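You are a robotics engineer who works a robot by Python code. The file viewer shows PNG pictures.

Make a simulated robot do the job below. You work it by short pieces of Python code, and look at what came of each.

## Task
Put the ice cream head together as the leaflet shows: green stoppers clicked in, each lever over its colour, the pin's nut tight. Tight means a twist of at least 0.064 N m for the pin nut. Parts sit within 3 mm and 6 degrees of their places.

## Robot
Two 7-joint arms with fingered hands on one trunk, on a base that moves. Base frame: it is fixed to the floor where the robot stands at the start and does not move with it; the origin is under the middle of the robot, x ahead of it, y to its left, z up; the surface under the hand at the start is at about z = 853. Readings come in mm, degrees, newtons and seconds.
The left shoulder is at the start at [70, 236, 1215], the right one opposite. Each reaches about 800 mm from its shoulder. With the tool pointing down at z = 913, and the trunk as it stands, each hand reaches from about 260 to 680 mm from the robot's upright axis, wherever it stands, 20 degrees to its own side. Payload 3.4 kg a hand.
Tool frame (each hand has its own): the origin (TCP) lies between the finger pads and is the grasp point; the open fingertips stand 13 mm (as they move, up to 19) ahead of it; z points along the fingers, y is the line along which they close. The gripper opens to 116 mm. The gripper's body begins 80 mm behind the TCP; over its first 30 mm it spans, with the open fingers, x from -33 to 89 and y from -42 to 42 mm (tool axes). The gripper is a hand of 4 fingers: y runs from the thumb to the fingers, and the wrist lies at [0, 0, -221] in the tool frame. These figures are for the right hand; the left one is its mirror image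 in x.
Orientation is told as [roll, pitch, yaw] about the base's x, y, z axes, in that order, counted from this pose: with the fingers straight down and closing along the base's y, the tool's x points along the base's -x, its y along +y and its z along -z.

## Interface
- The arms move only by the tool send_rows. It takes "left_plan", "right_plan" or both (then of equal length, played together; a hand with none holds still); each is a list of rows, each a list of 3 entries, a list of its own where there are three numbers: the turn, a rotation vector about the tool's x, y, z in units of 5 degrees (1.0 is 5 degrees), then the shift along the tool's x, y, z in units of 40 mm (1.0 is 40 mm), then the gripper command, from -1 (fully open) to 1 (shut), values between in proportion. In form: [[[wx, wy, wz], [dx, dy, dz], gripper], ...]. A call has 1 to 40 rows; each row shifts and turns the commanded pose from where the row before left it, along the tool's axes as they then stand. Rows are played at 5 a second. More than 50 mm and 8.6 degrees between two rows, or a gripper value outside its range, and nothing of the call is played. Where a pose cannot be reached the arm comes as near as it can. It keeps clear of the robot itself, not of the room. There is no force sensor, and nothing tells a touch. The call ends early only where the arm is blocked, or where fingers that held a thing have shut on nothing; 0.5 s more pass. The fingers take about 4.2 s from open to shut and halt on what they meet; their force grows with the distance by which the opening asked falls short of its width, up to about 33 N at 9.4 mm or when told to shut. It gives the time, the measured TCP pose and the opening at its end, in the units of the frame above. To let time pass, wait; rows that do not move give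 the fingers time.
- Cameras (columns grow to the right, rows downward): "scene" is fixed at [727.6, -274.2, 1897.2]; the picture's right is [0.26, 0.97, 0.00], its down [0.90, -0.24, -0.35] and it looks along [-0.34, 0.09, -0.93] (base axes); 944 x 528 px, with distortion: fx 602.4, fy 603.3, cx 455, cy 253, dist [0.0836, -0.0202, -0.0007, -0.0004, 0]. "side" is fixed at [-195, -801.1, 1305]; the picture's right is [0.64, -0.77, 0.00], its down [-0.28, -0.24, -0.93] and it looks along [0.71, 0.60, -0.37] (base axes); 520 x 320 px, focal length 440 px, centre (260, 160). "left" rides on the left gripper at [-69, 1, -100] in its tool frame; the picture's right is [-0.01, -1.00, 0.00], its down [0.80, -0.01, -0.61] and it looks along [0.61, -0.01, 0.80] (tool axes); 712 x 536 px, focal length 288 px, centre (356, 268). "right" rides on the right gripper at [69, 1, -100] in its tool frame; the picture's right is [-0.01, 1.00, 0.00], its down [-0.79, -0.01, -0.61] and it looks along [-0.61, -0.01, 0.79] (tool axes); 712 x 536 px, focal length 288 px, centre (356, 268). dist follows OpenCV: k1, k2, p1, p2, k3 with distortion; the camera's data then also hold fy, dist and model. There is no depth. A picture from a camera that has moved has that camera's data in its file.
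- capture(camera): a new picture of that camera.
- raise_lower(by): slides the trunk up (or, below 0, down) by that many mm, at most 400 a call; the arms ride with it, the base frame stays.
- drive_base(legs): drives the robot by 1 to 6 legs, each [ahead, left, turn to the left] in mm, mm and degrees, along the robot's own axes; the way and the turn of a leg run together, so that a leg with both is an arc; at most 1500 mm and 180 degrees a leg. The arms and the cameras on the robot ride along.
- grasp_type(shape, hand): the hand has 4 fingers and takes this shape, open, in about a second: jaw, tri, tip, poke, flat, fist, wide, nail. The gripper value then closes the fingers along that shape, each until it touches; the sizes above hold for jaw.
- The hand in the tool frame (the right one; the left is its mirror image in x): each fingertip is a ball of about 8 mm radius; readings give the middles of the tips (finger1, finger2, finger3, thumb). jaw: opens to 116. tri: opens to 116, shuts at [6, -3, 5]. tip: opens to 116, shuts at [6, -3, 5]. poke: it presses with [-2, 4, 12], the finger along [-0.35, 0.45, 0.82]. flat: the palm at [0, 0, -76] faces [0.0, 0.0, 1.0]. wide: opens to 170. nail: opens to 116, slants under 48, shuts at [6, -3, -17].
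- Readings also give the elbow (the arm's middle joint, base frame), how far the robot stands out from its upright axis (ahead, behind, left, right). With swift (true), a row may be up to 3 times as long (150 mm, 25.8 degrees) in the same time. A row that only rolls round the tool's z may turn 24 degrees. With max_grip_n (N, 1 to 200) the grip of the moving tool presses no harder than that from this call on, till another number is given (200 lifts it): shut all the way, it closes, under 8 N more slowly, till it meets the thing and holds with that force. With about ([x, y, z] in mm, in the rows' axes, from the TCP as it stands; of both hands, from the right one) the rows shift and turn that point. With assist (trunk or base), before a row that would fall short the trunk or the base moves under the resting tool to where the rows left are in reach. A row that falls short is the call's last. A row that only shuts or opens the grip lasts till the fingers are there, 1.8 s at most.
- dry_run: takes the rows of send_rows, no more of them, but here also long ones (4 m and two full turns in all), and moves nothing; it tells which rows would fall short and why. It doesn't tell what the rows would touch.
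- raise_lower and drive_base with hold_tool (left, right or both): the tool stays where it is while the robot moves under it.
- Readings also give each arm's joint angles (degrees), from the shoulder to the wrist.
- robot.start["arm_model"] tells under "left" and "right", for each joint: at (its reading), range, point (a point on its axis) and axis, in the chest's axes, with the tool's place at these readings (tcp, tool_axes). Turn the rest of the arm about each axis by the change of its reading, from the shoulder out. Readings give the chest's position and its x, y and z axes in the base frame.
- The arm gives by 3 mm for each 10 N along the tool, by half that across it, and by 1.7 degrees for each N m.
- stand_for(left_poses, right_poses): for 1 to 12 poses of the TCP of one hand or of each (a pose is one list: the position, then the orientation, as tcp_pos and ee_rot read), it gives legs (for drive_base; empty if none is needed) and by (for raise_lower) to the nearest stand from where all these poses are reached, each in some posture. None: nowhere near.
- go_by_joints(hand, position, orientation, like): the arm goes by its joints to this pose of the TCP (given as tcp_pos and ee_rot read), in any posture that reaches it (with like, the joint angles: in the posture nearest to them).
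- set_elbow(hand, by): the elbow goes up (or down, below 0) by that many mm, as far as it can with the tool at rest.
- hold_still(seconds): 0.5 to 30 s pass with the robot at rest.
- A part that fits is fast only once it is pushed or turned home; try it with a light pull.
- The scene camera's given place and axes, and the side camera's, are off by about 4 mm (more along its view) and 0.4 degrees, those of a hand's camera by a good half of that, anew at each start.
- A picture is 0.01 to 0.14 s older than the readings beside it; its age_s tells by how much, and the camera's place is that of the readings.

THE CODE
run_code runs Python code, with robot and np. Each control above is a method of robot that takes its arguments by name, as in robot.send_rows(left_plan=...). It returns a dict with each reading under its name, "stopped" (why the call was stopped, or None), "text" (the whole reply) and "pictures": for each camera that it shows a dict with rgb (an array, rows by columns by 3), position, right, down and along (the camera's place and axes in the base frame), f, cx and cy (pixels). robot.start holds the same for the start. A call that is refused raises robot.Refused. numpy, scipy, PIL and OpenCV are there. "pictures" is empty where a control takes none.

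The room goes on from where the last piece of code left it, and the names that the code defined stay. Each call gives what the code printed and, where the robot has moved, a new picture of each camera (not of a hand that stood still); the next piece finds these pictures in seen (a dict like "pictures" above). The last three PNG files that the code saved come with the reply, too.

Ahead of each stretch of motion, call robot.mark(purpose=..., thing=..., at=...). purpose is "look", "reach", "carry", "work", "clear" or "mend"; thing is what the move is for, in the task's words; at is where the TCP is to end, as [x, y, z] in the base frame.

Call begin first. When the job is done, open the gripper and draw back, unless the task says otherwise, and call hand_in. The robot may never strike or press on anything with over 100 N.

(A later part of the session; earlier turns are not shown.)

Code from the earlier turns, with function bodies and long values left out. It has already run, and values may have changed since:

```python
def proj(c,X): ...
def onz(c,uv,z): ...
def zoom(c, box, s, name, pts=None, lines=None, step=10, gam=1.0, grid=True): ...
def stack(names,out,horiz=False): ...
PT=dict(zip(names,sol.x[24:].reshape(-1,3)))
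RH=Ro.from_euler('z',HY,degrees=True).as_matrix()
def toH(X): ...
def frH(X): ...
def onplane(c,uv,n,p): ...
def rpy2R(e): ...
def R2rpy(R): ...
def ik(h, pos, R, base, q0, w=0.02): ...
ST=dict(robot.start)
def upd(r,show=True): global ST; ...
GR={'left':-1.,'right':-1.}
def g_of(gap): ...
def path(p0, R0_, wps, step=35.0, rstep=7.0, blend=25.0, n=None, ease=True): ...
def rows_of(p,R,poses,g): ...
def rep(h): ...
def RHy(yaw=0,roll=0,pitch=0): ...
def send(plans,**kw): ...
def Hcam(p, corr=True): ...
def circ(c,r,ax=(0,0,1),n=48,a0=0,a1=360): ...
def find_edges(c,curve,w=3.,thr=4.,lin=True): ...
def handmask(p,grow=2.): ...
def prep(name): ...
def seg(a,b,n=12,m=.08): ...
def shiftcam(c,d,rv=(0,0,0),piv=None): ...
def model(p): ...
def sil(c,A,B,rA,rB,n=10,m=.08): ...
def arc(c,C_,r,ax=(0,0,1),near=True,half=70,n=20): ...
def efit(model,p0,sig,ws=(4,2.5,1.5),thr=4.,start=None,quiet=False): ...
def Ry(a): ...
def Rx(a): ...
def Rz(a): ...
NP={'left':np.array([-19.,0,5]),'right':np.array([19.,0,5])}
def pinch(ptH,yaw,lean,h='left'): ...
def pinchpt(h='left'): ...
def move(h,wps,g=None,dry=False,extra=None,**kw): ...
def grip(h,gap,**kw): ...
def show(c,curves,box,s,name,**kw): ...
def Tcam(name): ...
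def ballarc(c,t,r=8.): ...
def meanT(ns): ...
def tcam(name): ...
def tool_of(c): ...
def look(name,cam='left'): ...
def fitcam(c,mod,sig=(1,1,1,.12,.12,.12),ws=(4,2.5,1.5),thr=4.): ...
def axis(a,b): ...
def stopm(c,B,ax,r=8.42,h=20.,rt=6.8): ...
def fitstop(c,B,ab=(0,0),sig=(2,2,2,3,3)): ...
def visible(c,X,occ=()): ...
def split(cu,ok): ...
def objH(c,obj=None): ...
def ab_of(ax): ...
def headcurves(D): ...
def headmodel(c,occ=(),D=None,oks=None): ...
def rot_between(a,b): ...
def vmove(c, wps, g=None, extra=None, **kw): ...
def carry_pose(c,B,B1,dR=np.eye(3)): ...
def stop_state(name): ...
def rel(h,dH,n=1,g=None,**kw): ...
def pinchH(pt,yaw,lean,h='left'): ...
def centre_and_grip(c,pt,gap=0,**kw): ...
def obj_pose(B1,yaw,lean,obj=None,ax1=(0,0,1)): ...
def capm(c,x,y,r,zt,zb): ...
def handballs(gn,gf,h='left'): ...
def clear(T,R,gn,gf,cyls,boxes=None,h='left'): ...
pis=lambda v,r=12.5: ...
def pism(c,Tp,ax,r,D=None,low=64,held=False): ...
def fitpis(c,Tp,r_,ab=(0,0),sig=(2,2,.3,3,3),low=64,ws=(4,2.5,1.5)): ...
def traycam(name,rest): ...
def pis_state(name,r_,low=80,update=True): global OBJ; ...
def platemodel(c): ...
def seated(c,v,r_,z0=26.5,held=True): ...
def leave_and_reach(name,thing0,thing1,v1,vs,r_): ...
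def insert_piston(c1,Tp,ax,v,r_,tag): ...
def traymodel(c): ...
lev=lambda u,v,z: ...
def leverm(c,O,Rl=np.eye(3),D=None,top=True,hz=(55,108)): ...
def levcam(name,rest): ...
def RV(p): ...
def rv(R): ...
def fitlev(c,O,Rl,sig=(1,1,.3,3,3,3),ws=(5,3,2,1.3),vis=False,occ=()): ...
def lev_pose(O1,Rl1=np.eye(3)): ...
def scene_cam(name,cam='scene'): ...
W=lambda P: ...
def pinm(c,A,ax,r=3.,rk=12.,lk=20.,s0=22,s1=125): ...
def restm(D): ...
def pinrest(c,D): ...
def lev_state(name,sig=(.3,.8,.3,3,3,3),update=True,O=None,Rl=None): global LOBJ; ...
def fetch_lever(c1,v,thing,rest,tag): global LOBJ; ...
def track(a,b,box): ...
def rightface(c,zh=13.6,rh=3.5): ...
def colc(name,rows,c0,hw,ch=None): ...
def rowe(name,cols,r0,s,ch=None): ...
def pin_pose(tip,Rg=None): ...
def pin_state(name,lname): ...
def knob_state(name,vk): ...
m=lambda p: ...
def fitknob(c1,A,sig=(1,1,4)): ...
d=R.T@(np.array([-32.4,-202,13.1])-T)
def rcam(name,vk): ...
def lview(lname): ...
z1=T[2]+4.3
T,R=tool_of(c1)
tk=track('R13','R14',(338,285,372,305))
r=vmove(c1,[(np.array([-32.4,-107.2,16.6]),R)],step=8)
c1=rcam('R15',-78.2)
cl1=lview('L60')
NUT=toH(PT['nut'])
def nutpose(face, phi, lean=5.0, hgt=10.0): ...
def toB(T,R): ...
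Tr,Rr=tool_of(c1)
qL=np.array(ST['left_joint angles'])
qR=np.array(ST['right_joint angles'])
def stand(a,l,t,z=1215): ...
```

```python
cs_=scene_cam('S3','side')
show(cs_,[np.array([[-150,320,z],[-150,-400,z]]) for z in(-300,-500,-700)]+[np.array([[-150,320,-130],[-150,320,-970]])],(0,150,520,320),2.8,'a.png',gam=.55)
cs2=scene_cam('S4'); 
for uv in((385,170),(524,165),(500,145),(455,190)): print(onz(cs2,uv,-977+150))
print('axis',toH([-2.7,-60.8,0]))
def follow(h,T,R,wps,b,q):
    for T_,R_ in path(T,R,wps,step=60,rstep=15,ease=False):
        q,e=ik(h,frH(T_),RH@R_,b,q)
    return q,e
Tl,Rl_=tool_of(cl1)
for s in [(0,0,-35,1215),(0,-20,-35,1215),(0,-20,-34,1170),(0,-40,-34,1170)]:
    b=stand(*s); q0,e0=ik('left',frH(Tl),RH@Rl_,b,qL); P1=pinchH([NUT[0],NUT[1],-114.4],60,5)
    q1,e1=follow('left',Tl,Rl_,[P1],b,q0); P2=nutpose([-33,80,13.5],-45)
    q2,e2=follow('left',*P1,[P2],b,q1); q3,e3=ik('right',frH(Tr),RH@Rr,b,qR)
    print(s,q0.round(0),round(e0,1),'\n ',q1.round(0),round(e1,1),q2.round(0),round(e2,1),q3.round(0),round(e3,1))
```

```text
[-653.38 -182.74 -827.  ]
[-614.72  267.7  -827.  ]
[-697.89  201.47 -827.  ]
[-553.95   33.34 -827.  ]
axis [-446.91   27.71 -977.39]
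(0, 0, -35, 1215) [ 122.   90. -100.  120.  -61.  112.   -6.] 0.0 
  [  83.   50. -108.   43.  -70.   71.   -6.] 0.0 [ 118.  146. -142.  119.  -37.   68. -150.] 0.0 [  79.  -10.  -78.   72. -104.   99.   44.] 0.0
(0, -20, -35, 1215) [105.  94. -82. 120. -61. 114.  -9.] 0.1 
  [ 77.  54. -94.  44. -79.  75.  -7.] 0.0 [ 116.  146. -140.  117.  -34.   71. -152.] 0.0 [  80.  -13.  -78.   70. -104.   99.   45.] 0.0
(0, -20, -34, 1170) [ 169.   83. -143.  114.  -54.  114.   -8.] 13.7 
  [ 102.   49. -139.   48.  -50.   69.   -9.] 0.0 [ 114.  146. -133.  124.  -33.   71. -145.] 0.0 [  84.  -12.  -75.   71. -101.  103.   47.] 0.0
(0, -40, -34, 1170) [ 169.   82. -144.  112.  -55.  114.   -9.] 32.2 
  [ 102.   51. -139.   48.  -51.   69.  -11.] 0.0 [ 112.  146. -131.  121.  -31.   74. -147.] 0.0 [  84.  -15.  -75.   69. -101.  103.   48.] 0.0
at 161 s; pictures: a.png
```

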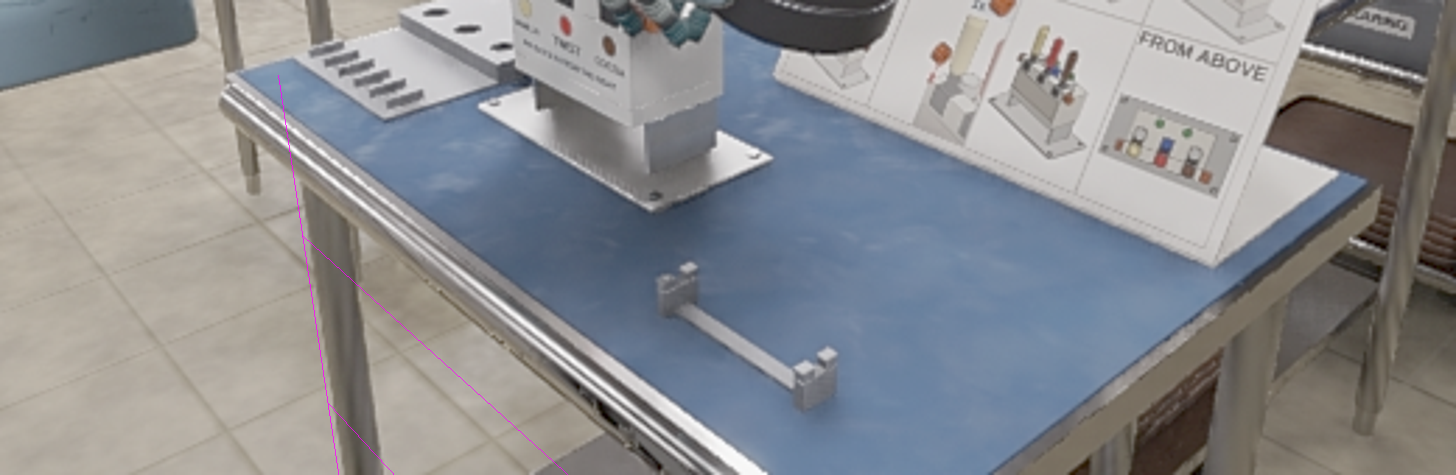

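```python
robot.mark(purpose='reach',thing="pin's nut",at=pinch([NUT[0],NUT[1],-114.4],90,5)[0].tolist())
grip('right',44)
r=upd(robot.drive_base(legs=[[0,0,-35]],hold_tool='both')); print(r['text']); rep('left'); rep('right')
```

```text
right t 162.3 H [ -32.76 -107.23   18.71] rpyH [-0.  -0.2 90.1] gap 44.9 tips [[19.4, 31.2, 5.4], [-18.1, 29.9, 3.9], [-19.8, -29.6, 6.1], [19.4, -31.1, 5.5]] q [70.8, 42.5, -68.4, 115.3, -99.6, 103.1, 68.6] chest [-1.5, -60.7, 1214.6]
clock: 167.7
left_tcp_pos: [457.6, -19.3, 1122.4]
left_ee_rot: [-0.2, 17.0, 3.7]
left_finger_gap: 32.6
left_shape: tri
left_fingertips: [[-18.5, 25.1, 5.2], [19.2, 24.3, 4.0], [18.6, -23.7, 5.3], [-19.7, -25.4, 5.1]]
left_joint angles: [129.7, 90.3, -106.5, 119.3, -60.5, 112.6, -6.0]
left_elbow: [414.0, 252.6, 1226.0]
right_tcp_pos: [390.5, -247.9, 994.0]
right_ee_rot: [0.1, -0.1, 82.3]
right_finger_gap: 44.0
right_shape: jaw
right_fingertips: [[18.9, 30.2, 5.0], [-18.1, 29.9, 3.9], [-19.7, -30.5, 4.4], [18.8, -29.1, 5.2]]
right_joint angles: [80.2, -9.8, -78.5, 71.5, -103.5, 99.2, 44.1]
right_elbow: [128.8, -404.3, 1174.6]
trunk travel left (down, up): [-722.0, 218.0]
robot x, y, heading: [-4.6, -58.9, -42.5]
stands out: [486.0, 263.0, 575.0, 294.0]
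chest position: [-1.2, -60.3, 1215.2]
chest axes: [[0.7343, -0.6788, -0.0021], [0.6788, 0.7343, -0.0021], [0.003, 0.0001, 1.0]]
left t 167.7 H [  3.5  131.29 145.01] rpyH [-0.2 17.  11.5] gap 32.6 tips [[-18.5, 25.1, 5.2], [19.2, 24.3, 4.0], [18.6, -23.7, 5.3], [-19.7, -25.4, 5.1]] q [129.7, 90.3, -106.5, 119.3, -60.5, 112.6, -6.0] chest [-1.2, -60.3, 1215.2]
right t 167.7 H [ -31.96 -104.3    16.61] rpyH [ 0.1 -0.1 90.1] gap 44.0 tips [[18.9, 30.2, 5.0], [-18.1, 29.9, 3.9], [-19.7, -30.5, 4.4], [18.8, -29.1, 5.2]] q [80.2, -9.8, -78.5, 71.5, -103.5, 99.2, 44.1] chest [-1.2, -60.3, 1215.2]
at 168 s; pictures: scene, right, left, side
```

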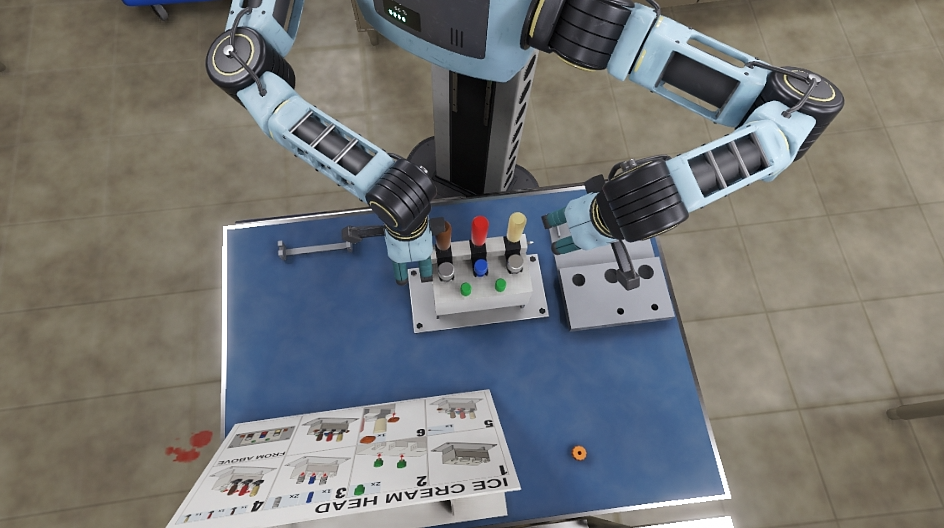

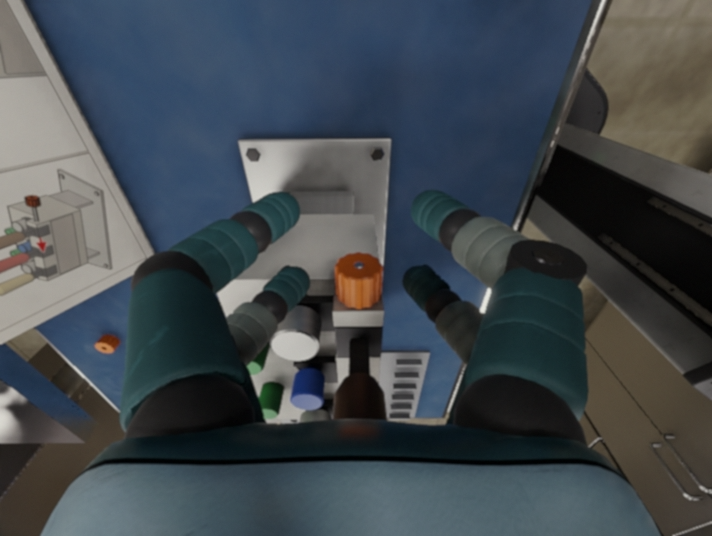

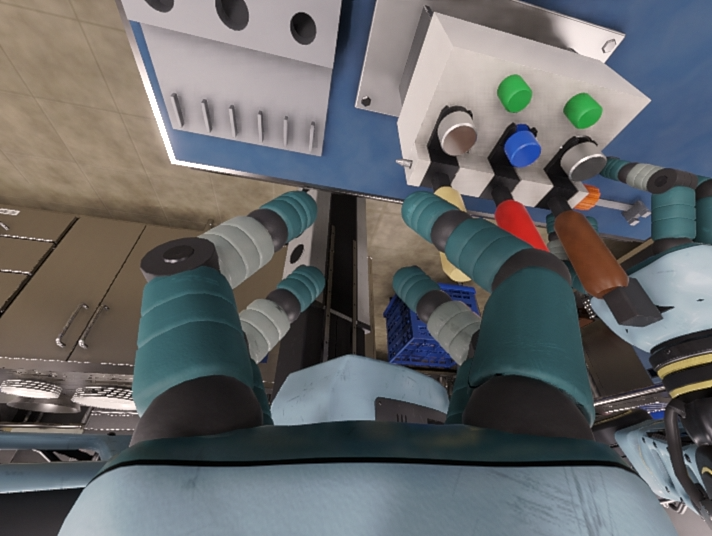

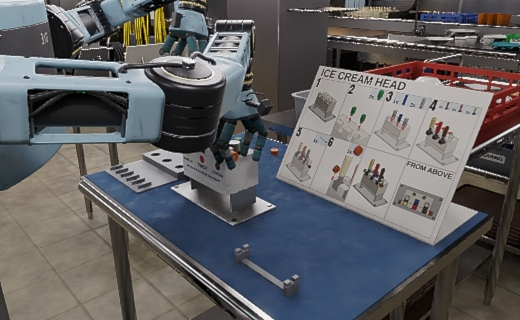

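```python
cl=look('L61'); cl1=fitcam(cl,headmodel,ws=(5,2.5,1.5)); cr1=rcam('R16',-78.2)
print('tip px',proj(cl1,[-33,91.5,13.3]))
for v in(-54.5,0.4,55.4): fitlev(cl1,[-33,v,0],np.eye(3),sig=(2,1,.3,1.5,1.5,1),vis=False)
zoom(cl1,(540,200,712,380),6,'a1.png',gam=.7); cs_=scene_cam('S5','side'); zoom(cs_,(185,75,265,175),10.8,'a2.png',gam=.7,lines=[circ([-33,-55,120],9.2)]); stack(['a1.png','a2.png'],'a.png',True)
Tl,Rl_=tool_of(cl1)
for yaw in(60,90,120):
    P1=pinchH([NUT[0],NUT[1],-114.4],yaw,5)
    ps=path(Tl,Rl_,[pinchH([270,135,-30],yaw,5),P1],step=40,rstep=8,ease=False)+path(*P1,[(P1[0]+[-20,10,70],P1[1]),nutpose([20,150,25],0),nutpose([-33,80,13.5],0)],step=60,rstep=14,ease=False)
    print(yaw,len(ps),robot.dry_run(left_plan=rows_of(Tl,Rl_,ps,GR['left']))['text'])
```

```text
fit n 114 med|r| 0.13 px sd [0.38 0.32 0.38 0.08 0.09 0.05]
  cam shift [ 0.57 -0.27  0.26 -0.06 -0.09  0.04]
  fit n 67 med|r| 0.12 px sd [0.28 0.39 0.2  0.08 0.06 0.08]
  cam shift [-1.1  -0.31  0.59 -0.    0.03  0.04]
  tool [ -31.98 -104.64   17.35] [ 0.08  0.17 90.09]
tip px [[395.25 161.32]]
  fit n 92 med|r| 0.38 px sd [0.34 0.58 0.27 0.39 0.22 0.49]
  lever base [-32.92 -53.98  -0.09] rot [ 0.11  0.12 -0.17] tip [ 10.08 -54.11  -0.18]
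  fit n 69 med|r| 0.63 px sd [0.82 0.8  0.3  0.59 0.6  0.62]
  lever base [-31.74   4.14   0.05] rot [1.92 0.02 0.91] tip [11.25  4.82  0.05]
  fit n 87 med|r| 0.34 px sd [0.42 0.28 0.28 0.17 0.24 0.52]
  lever base [-32.45  55.82  -0.08] rot [-0.01  0.49  0.53] tip [10.54 56.22 -0.45]
60 25 every row is in reach
left fingertips at the last pose, as now bent (base frame): [[439.0, -60.0, 992.0], [439.0, -55.0, 954.0], [391.0, -50.0, 954.0], [389.0, -53.0, 992.0]]
90 29 every row is in reach
left fingertips at the last pose, as now bent (base frame): [[439.0, -59.0, 992.0], [439.0, -55.0, 954.0], [391.0, -49.0, 954.0], [390.0, -53.0, 992.0]]
120 31 every row is in reach
left fingertips at the last pose, as now bent (base frame): [[439.0, -60.0, 991.0], [438.0, -55.0, 954.0], [391.0, -50.0, 954.0], [389.0, -53.0, 991.0]]
at 168 s; pictures: scene, side, a.png
```

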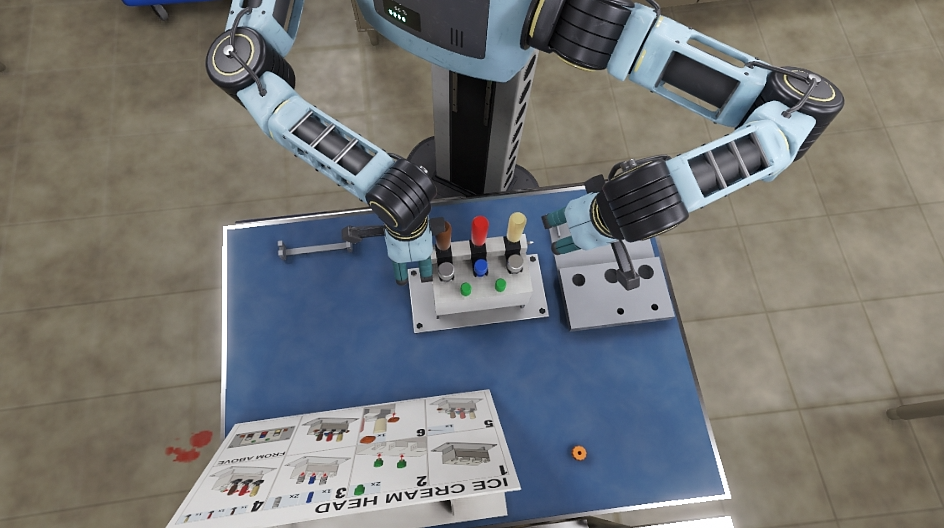

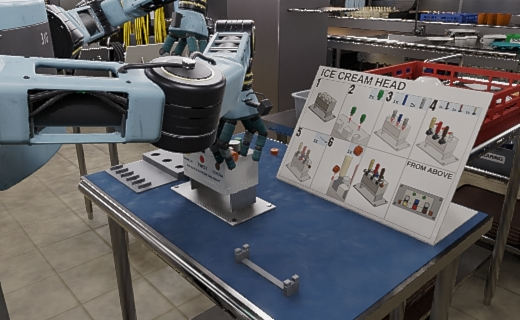

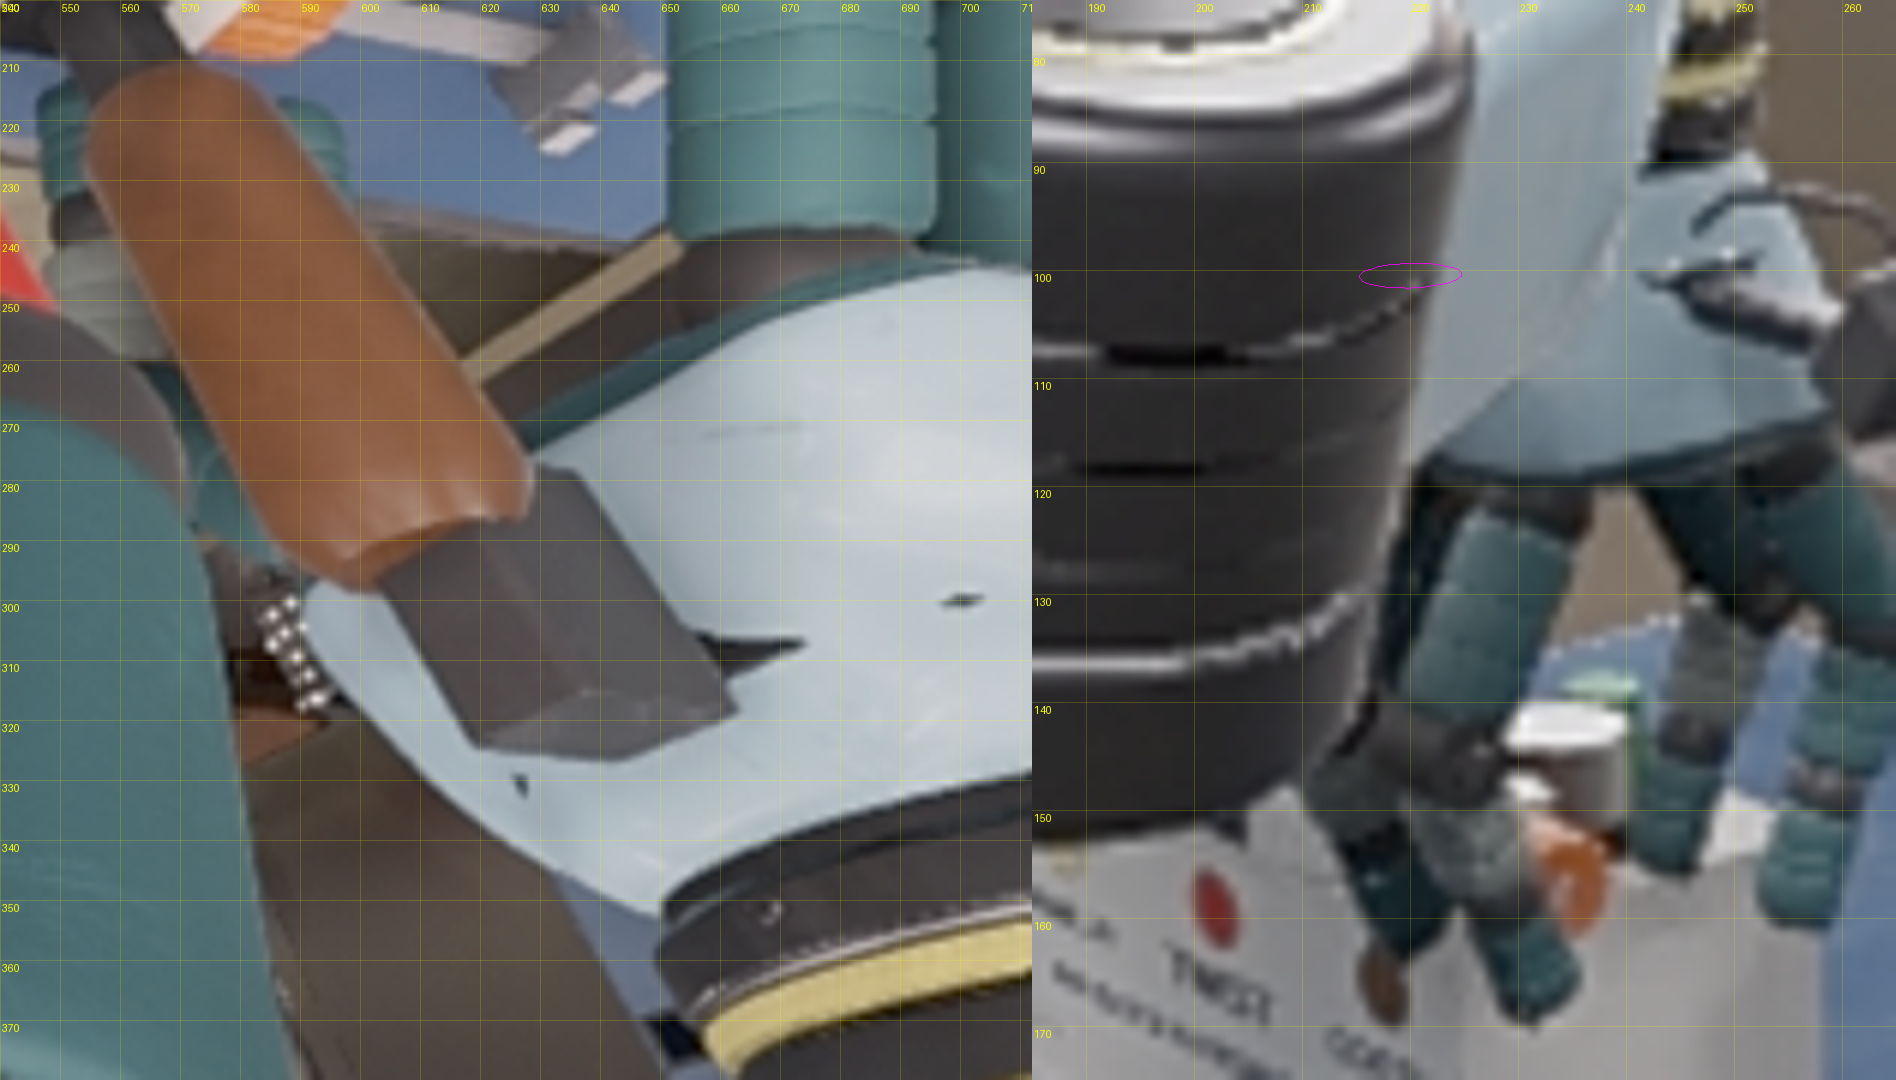

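```python
FP=np.array([-19,0,4.3]); RK_=rpy2R([0,0,90])@Ry(-13); TK=np.array([-32.7,-89,13.3])-RK_@FP
Tr,Rr=tool_of(cr1); NY=90
ps=path(Tl,Rl_,[pinchH([275,132,-25],NY,5),pinchH([NUT[0],NUT[1],-92],NY,5)],step=35,rstep=7.5); n=len(ps)
A=rows_of(Tl,Rl_,ps,g_of(38)); B=rows_of(Tr,Rr,path(Tr,Rr,[(TK,RK_)],n=5),g_of(36)); B+=[[[0,0,0],[0,0,0],g_of(36)]]*(n-5)
t=robot.dry_run(left_plan=A,right_plan=B)['text']; print(t); assert t.startswith('every')
robot.mark(purpose='reach',thing="pin's nut",at=pinch([NUT[0],NUT[1],-114.4],NY,5)[0].tolist())
r=send({'left':A,'right':B})
c=look('L62'); T,R=tool_of(c); print('pinch',T+R@NP['left'])
show(c,[circ([NUT[0],NUT[1],z],12) for z in(-111.4,-124.4)],(290,120,430,250),8,'a.png',gam=.8)
```

```text
every row is in reach
left fingertips at the last pose, as now bent (base frame): [[714.0, -62.0, 886.0], [710.0, -100.0, 890.0], [757.0, -107.0, 889.0], [763.0, -69.0, 886.0]]
right fingertips at the last pose, as now bent (base frame): [[356.0, -266.0, 982.0], [361.0, -229.0, 991.0], [421.0, -238.0, 991.0], [416.0, -274.0, 982.0]]
left t 172.5 H [288.92 104.89 -84.49] rpyH [ 0.1  5.1 89.9] gap 36.8 tips [[-19.0, 26.6, 5.1], [19.1, 26.5, 3.4], [19.2, -26.6, 4.8], [-18.7, -26.3, 5.1]] q [90.4, 50.7, -116.9, 45.9, -65.7, 69.2, 25.0] chest [0.5, -60.5, 1215.3]
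right t 172.5 H [ -33.03 -108.99   12.61] rpyH [ -0.2 -13.2  90.1] gap 35.6 tips [[18.9, 26.4, 5.5], [-18.8, 25.6, 5.2], [-18.9, -24.9, 4.6], [18.7, -26.2, 4.9]] q [74.9, -2.1, -73.3, 76.1, -99.2, 93.7, 40.2] chest [0.5, -60.5, 1215.3]
pinch [288.56 120.48 -92.38]
at 173 s; pictures: scene, right, left, side, a.png
```

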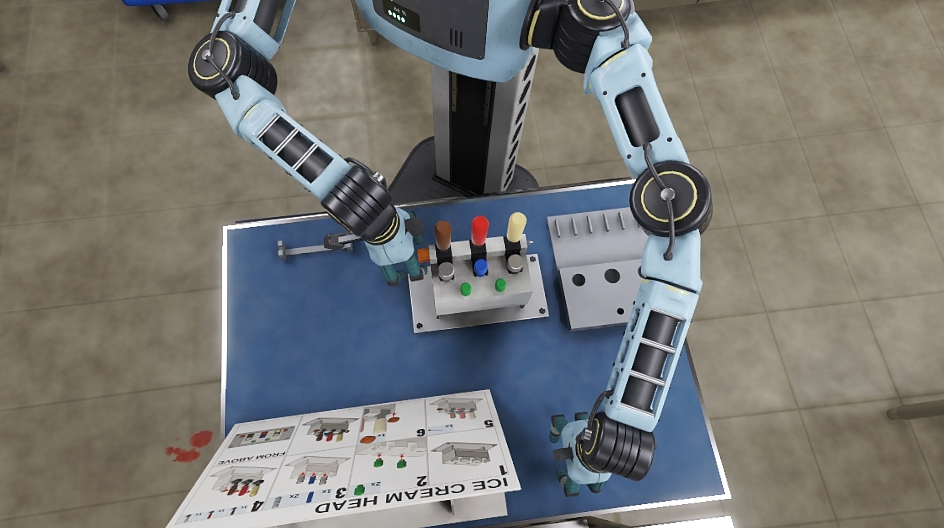

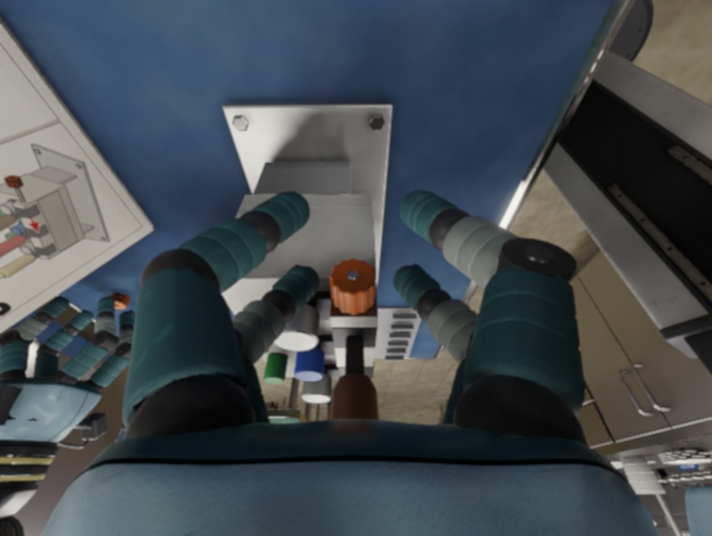

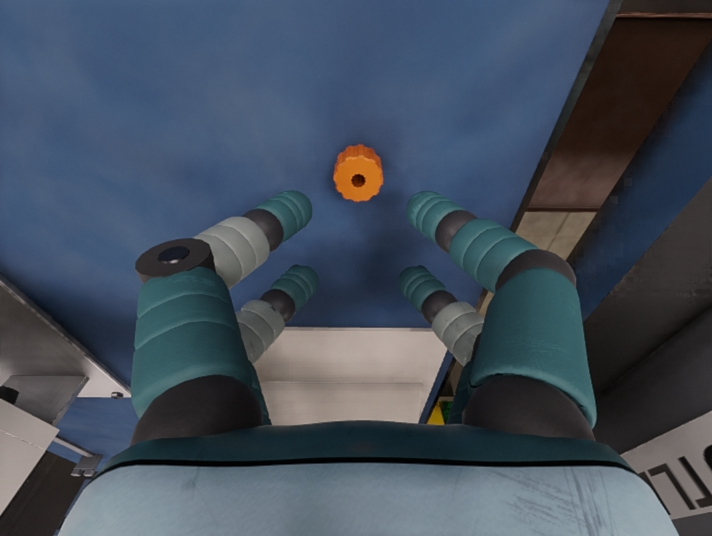

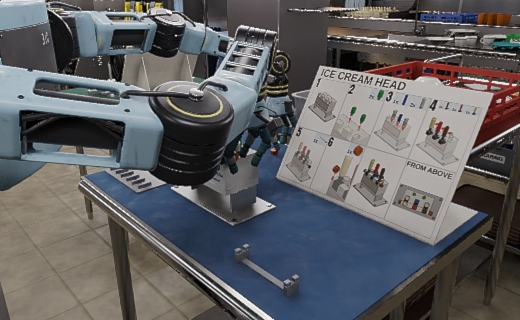

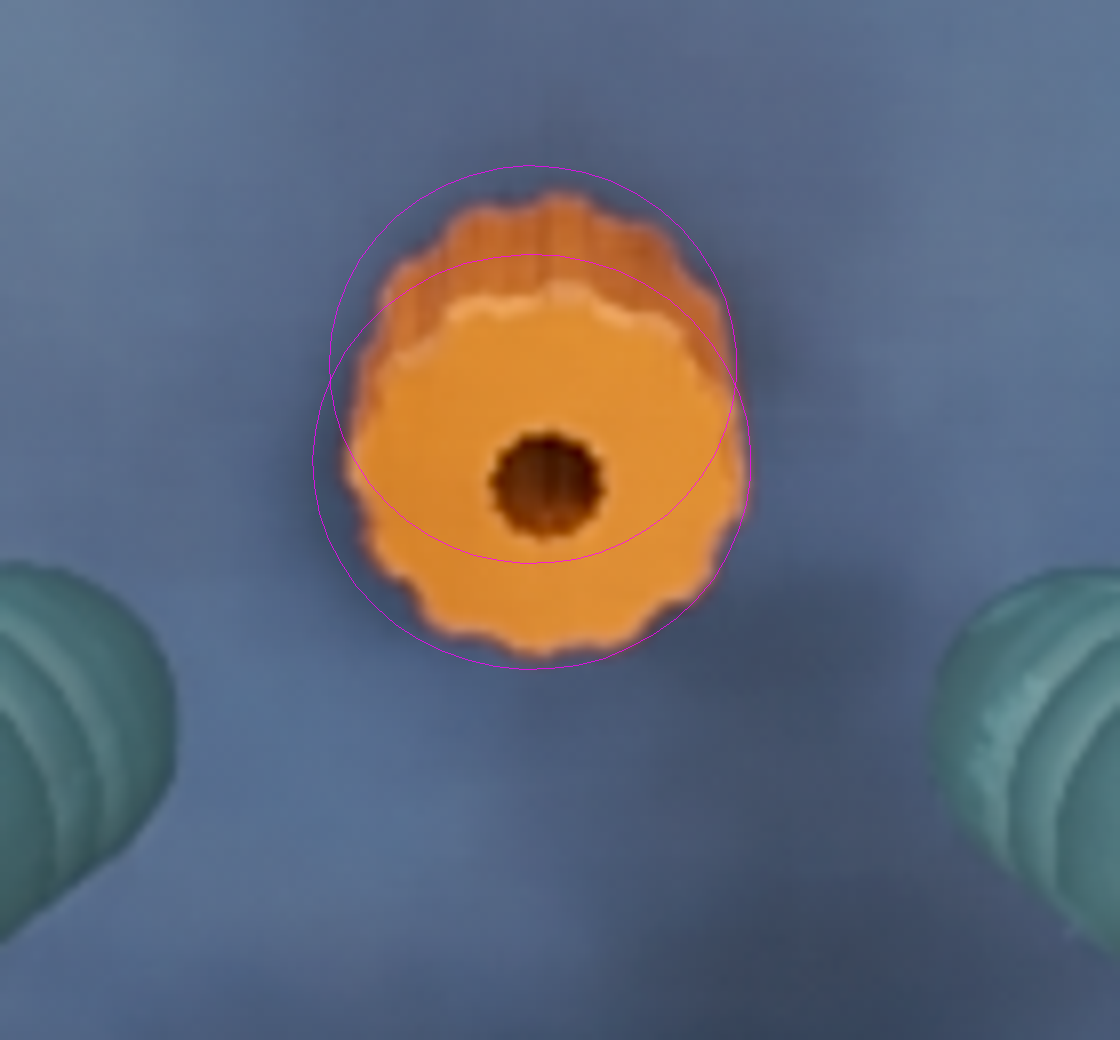

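```python
def nutm(c,B,ax,r_,h,rh):
    B=np.array(B,float); ax=np.array(ax,float)
    return [circ(B+h*ax,rh,ax,30),arc(c,B,r_,ax,half=70,n=40),arc(c,B+h*ax,r_,ax,near=False,half=85,n=48)]
c['mask']=None
m=lambda p:[(c,x) for x in nutm(c,[p[0],p[1],-124.4],[0,0,1],*p[2:])]
q=efit(m,[NUT[0]+.9,NUT[1]-1,10.8,14,3.1],[2]*5,ws=(3,2,1.5)); print(q)
RN,HN,RHN=q[2:]
r=vmove(c,[pinchH([q[0]+.3,q[1],-124.4+10.3],NY,5)],step=9)
c=look('L63'); T,R=tool_of(c); c['mask']=None
m=lambda p:[(c,x) for x in nutm(c,p[:3],[0,0,1],RN,HN,RHN)]
q=efit(m,[q[0],q[1],-124.4],[2,2,1],ws=(4,2,1.5)); print(q,'pinch-nut',T+R@NP['left']-q)
show(c,[x for _,x in m(q)],(290,140,430,270),7,'a.png',gam=.8)
```

```text
fit n 118 med|r| 0.33 px sd [0.05 0.17 0.1  0.44 0.05]
[288.98 124.46  10.22  14.38   3.  ]
left t 173.7 H [ 289.7   107.31 -105.39] rpyH [-0.3  4.9 90.3] gap 36.8 tips [[-19.0, 26.6, 5.1], [19.1, 26.5, 3.4], [19.2, -26.6, 4.8], [-18.7, -26.3, 5.1]] q [87.2, 49.6, -116.5, 43.6, -65.1, 66.9, 24.0] chest [0.5, -60.2, 1215.3]
  fit n 118 med|r| 0.36 px sd [0.05 0.21 0.35]
[ 289.14  125.7  -123.54] pinch-nut [-0.02  0.68 11.26]
at 174 s; pictures: scene, left, side, a.png
```

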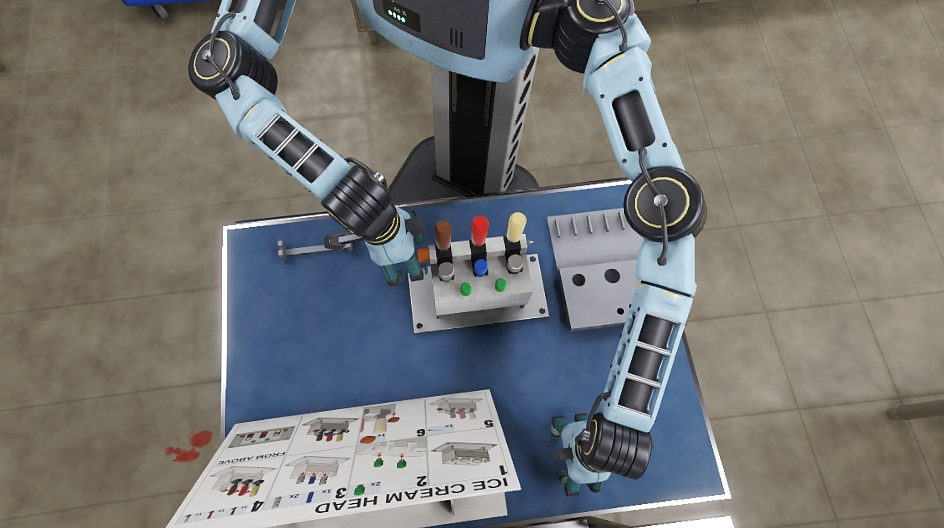

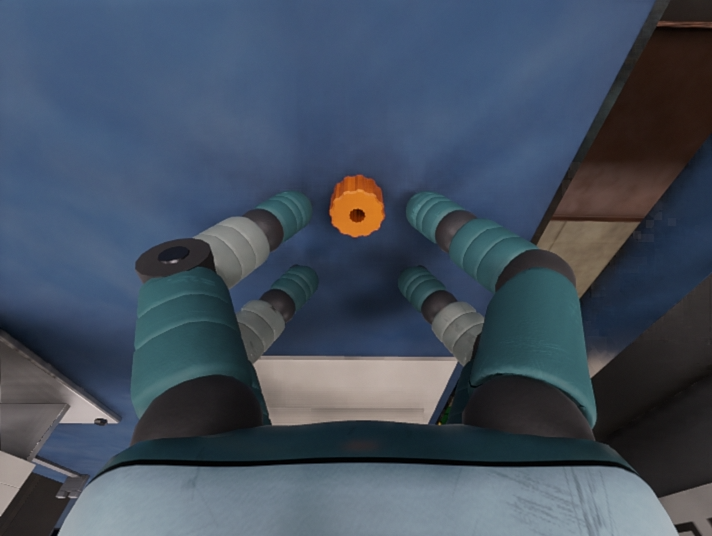

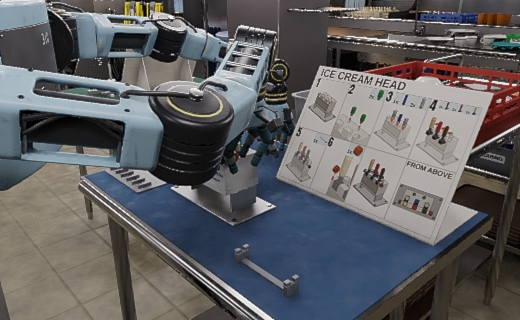

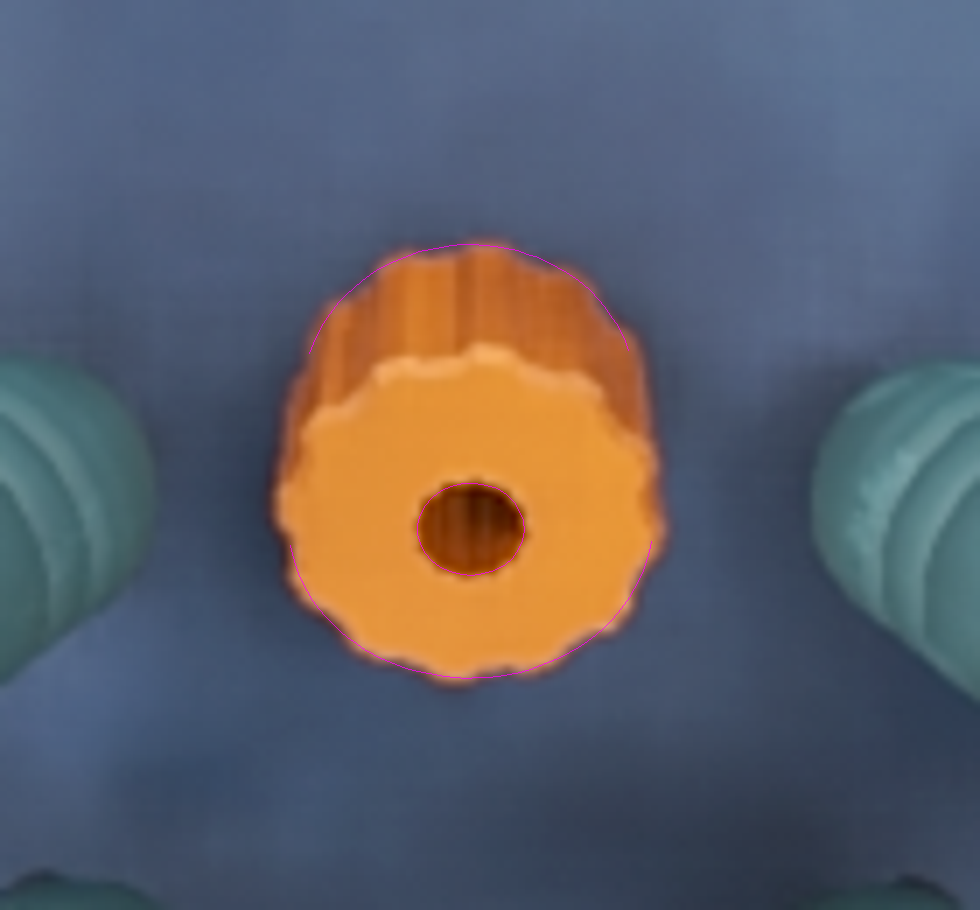

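```python
print(q, RN,HN,RHN, c['cam'])
T,R=tool_of(c); print(T,R, T+R@NP['left']-q[:3])
print(ST['text'])
from PIL import Image
for cam in ['left','right','scene']:
    r=robot.capture(camera=cam); Image.fromarray(r['pictures'][cam]['rgb']).save(cam+'.png')
```

```text
[ 289.14  125.7  -123.54] 10.218716180507482 14.376131580584376 2.997454525883158 left
[ 289.96  107.89 -105.66] [[ 0.   -1.    0.01]
 [-1.   -0.   -0.09]
 [ 0.09 -0.   -1.  ]] [-0.02  0.68 11.26]
clock: 173.7
left_tcp_pos: [737.9, -81.9, 872.0]
left_ee_rot: [-0.3, 4.9, 82.5]
left_finger_gap: 36.8
left_shape: tri
left_fingertips: [[-19.0, 26.6, 5.1], [19.1, 26.5, 3.4], [19.2, -26.6, 4.8], [-18.7, -26.3, 5.1]]
left_joint angles: [87.2, 49.6, -116.5, 43.6, -65.1, 66.9, 24.0]
left_elbow: [479.9, 74.3, 1192.4]
right_tcp_pos: [388.8, -251.9, 990.1]
right_ee_rot: [-0.2, -13.2, 82.3]
right_finger_gap: 35.6
right_shape: jaw
right_fingertips: [[18.9, 26.4, 5.5], [-18.8, 25.6, 5.2], [-18.9, -24.9, 4.6], [18.7, -26.2, 4.9]]
right_joint angles: [74.9, -2.1, -73.3, 76.1, -99.2, 93.7, 40.2]
right_elbow: [105.1, -432.3, 1154.6]
left joints allow a turn about the tool's z of: [190.0, -150.0]
trunk travel left (down, up): [-722.0, 218.0]
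robot x, y, heading: [-4.6, -58.9, -42.4]
stands out: [625.0, 263.0, 580.0, 291.0]
chest position: [0.5, -60.2, 1215.3]
chest axes: [[0.7345, -0.6786, -0.0031], [0.6786, 0.7345, -0.0019], [0.0036, -0.0007, 1.0]]
at 174 s; pictures: left.png, right.png, scene.png
```

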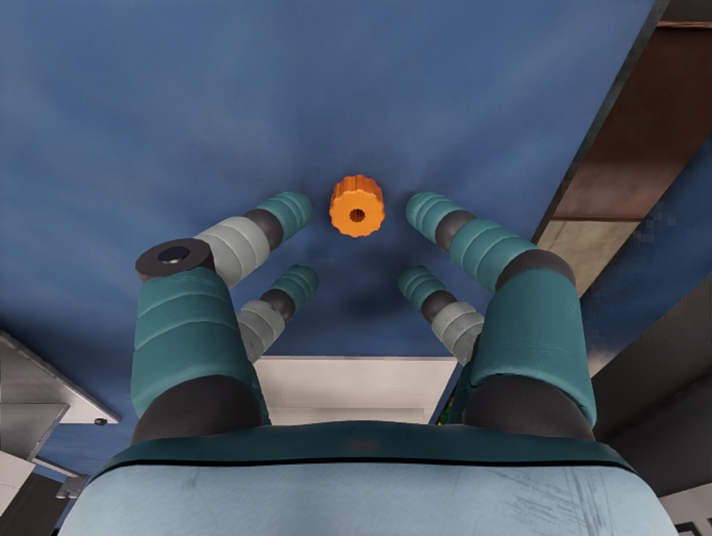

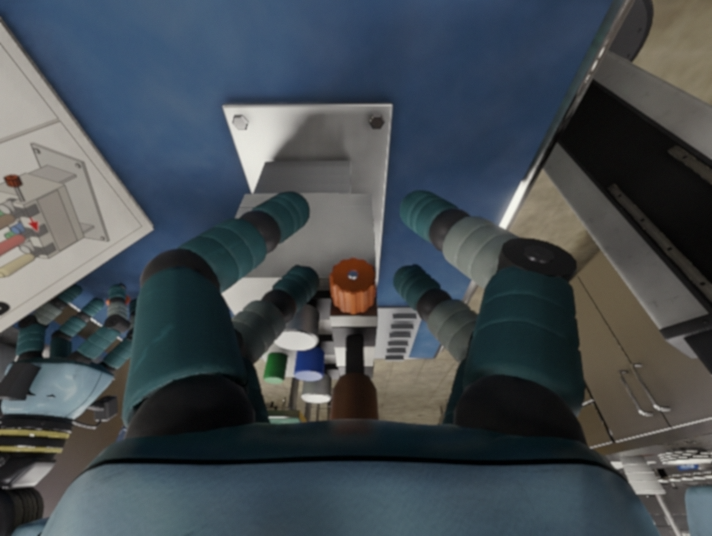

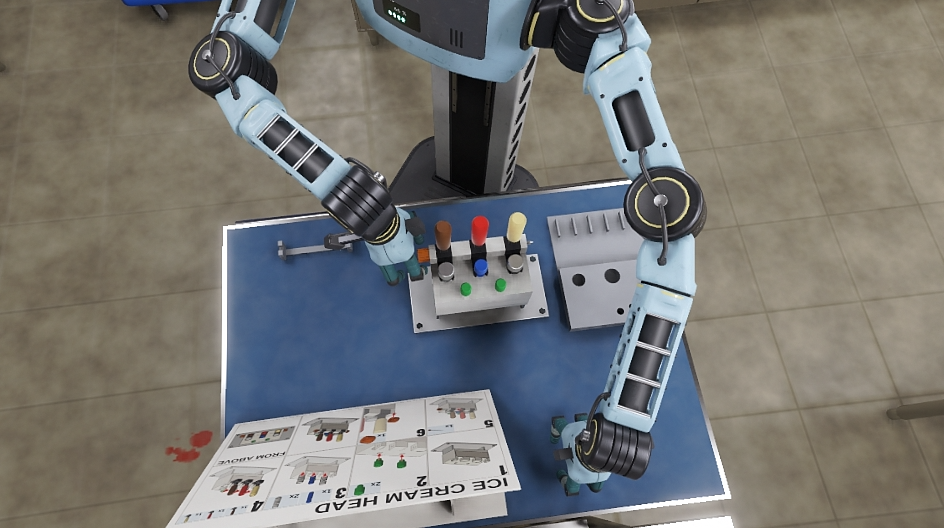

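```python
robot.mark(purpose='reach',thing="the pin's nut",at=frH(T+[0,-0.6,-1.3]).round(0).tolist())
r=centre_and_grip(c,q[:3]+[0,0,9.9],0,max_grip_n=15)
print(ST['left_fingertips'],ST['stopped'])
c=look('L64'); c['mask']=None
T,R=tool_of(c)
m=lambda p:[(c,cu) for cu in nutm(c,p[:3],axis(p[3],p[4]),RN,HN,RHN)]
q2=efit(m,list(q[:3])+[0,0],[2,2,1,2,2]); print(q2,T+R@NP['left']-q2[:3])
show(c,[x[1] for x in m(q2)],(290,150,430,260),6,'a.png')
```

```text
left t 176.5 H [ 289.53  107.09 -107.39] rpyH [-0.3  4.9 90.3] gap 11.3 tips [[-19.7, 15.6, 4.2], [18.6, 6.3, 3.6], [19.5, -5.5, 4.2], [-19.2, -13.4, 3.8]] q [86.9, 49.4, -116.4, 43.2, -65.0, 66.8, 23.9] chest [0.6, -60.4, 1215.3]
[[-19.7, 15.6, 4.2], [18.6, 6.3, 3.6], [19.5, -5.5, 4.2], [-19.2, -13.4, 3.8]] None
  fit n 118 med|r| 0.37 px sd [0.12 0.2  0.35 0.6  0.61]
[ 290.67  127.   -122.75   -0.91   -0.68] [-0.28 -0.18  8.58]
at 177 s; pictures: scene, left, side, a.png
```

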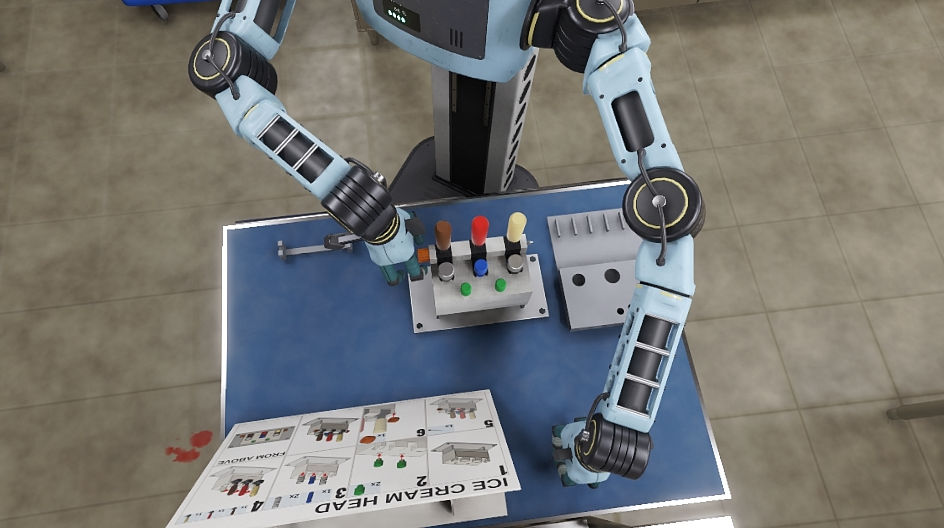

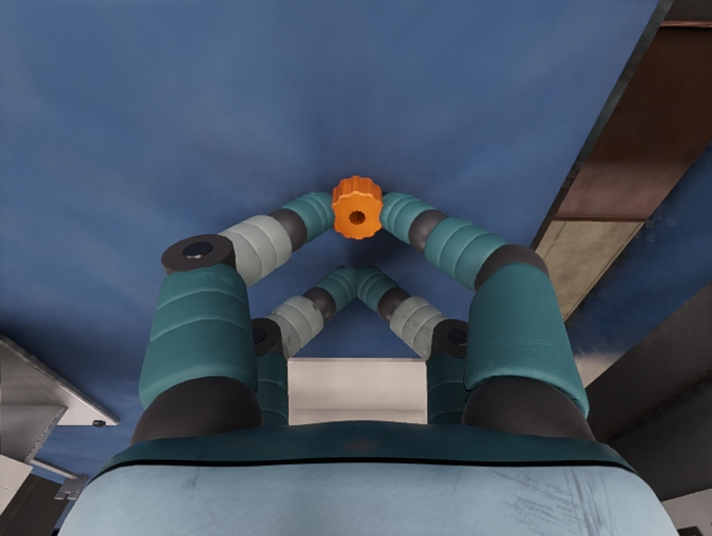

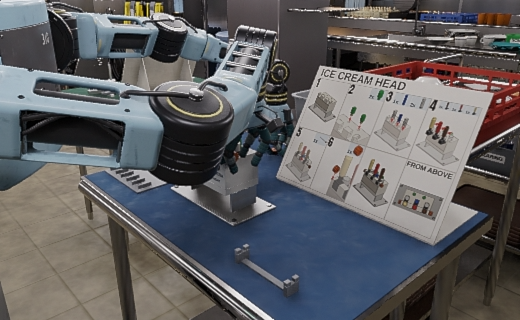

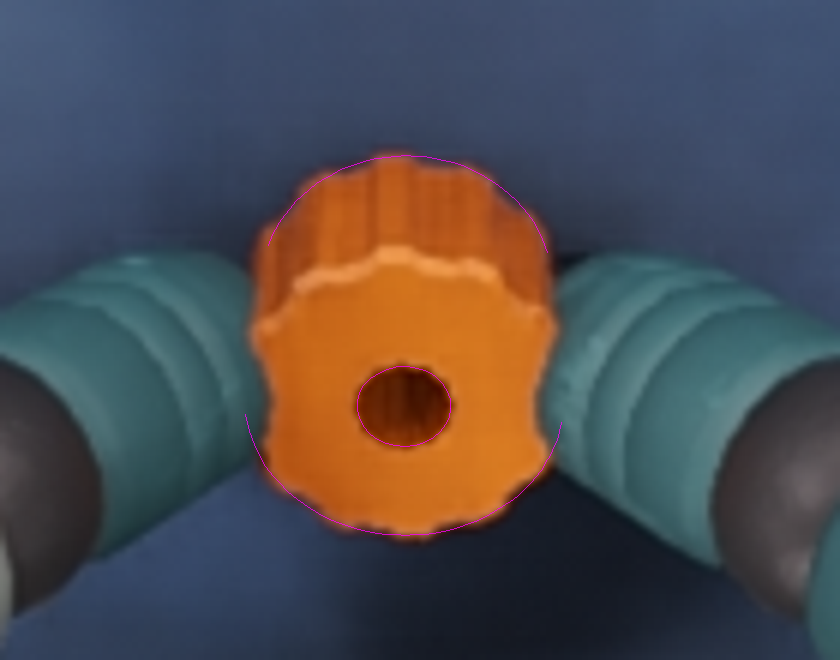

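```python
Bt=R.T@(q2[:3]-T); axt=R.T@axis(q2[3],q2[4]); print(Bt,axt)
wps=[(T+[-10,8,70],R),nutpose([20,150,25],0,hgt=8.6),nutpose([-33,104,13.5],0,hgt=8.6)]
ps=path(T,R,wps,step=32.)
print(len(ps))
for p_,R_ in ps: print((p_+R_@Bt).round(0),(p_+R_@[0,0,-221]).round(0),(p_+R_@[-89,0,-100]).round(0))
rows=rows_of(T,R,ps,GR['left']); print(robot.dry_run(left_plan=rows)['text'])
```

```text
[-19.89   0.54  13.54] [ 0.09  0.01 -1.  ]
41
[ 289.  128. -113.] [289. 128. 123.] [289. 206.  -5.]
[ 288.  129. -101.] [288. 129. 134.] [288. 208.   7.]
[286. 131. -87.] [286. 131. 148.] [286. 209.  20.]
[283. 133. -73.] [283. 132. 163.] [284. 211.  35.]
[280. 134. -60.] [280. 134. 175.] [280. 213.  47.]
[274. 136. -53.] [284. 136. 182.] [275. 214.  55.]
[266. 137. -51.] [289. 138. 184.] [269. 215.  57.]
[257. 138. -49.] [293. 140. 183.] [262. 217.  58.]
[248. 139. -48.] [298. 144. 182.] [254. 218.  59.]
[238. 140. -46.] [303. 149. 181.] [246. 219.  61.]
[228. 140. -44.] [307. 154. 178.] [238. 221.  62.]
[218. 141. -41.] [311. 161. 174.] [229. 222.  64.]
[207. 142. -39.] [314. 169. 169.] [220. 223.  65.]
[196. 142. -36.] [316. 178. 163.] [211. 225.  67.]
[185. 142. -33.] [317. 189. 156.] [201. 226.  69.]
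[174. 142. -30.] [317. 200. 148.] [191. 228.  71.]
[163. 142. -26.] [315. 212. 140.] [182. 230.  73.]
[152. 142. -23.] [311. 225. 130.] [172. 231.  74.]
[142. 142. -19.] [305. 239. 120.] [161. 233.  76.]
[131. 142. -15.] [297. 253. 110.] [151. 234.  78.]
[121. 142. -12.] [287. 267.  99.] [141. 236.  80.]
[112. 142.  -8.] [275. 281.  89.] [131. 237.  82.]
[102. 142.  -4.] [261. 295.  79.] [122. 239.  84.]
[ 94. 142.  -1.] [245. 308.  70.] [112. 241.  86.]
[ 85. 142.   3.] [228. 320.  61.] [102. 242.  88.]
[ 77. 142.   6.] [209. 331.  53.] [ 93. 244.  90.]
[ 70. 142.   9.] [190. 341.  46.] [ 84. 245.  92.]
[ 63. 143.  12.] [169. 351.  40.] [ 75. 247.  94.]
[ 56. 143.  14.] [149. 359.  35.] [ 67. 248.  95.]
[ 50. 144.  16.] [128. 366.  31.] [ 59. 250.  97.]
[ 44. 145.  18.] [107. 371.  28.] [ 51. 251.  98.]
[ 38. 146.  20.] [ 87. 376.  26.] [ 44. 252. 100.]
[ 33. 147.  22.] [ 68. 380.  25.] [ 37. 254. 101.]
[ 28. 148.  23.] [ 50. 382.  25.] [ 30. 255. 102.]
[ 23. 148.  24.] [ 32. 384.  25.] [ 24. 256. 103.]
[ 15. 145.  24.] [ 15. 380.  24.] [ 15. 252. 102.]
[  5. 137.  22.] [  4. 372.  22.] [  4. 244. 101.]
[ -7. 127.  19.] [ -7. 363.  20.] [ -7. 234.  98.]
[-17. 118.  17.] [-17. 354.  18.] [-17. 225.  96.]
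[-26. 111.  15.] [-26. 346.  16.] [-26. 218.  94.]
[-33. 104.  14.] [-34. 339.  14.] [-34. 211.  92.]
Traceback (most recent call last):
  File "code84", line 6, in <module>
    rows=rows_of(T,R,ps,GR['left']); print(robot.dry_run(left_plan=rows)['text'])
                                           ~~~~~~~~~~~~~^^^^^^^^^^^^^^^^
Refused: the rows must be a list of 1 to 40 entries
at 177 s; pictures: none, as the robot has not moved
```

```python
robot.mark(purpose='carry',thing="the pin's nut",at=frH(wps[-1][0]).round(0).tolist())
r=vmove(c,wps,step=32.,n=38)
print(ST['stopped'],ST['left_fingertips'],ST.get("left joints allow a turn about the tool's z of"))
```

```text
left t 185.2 H [-35.1  119.04  -5.19] rpyH [ -0.2 -85.1 -89.9] gap 10.8 tips [[-19.7, 15.6, 4.2], [18.6, 6.3, 3.6], [19.5, -5.5, 4.2], [-19.1, -15.1, 4.4]] q [68.9, 115.4, -124.3, 117.3, 12.9, 59.9, 121.4] chest [-1.1, -58.5, 1215.1]
None [[-19.7, 15.6, 4.2], [18.6, 6.3, 3.6], [19.5, -5.5, 4.2], [-19.1, -15.1, 4.4]] [330.0, -60.0]
at 185 s; pictures: scene, left, side
```

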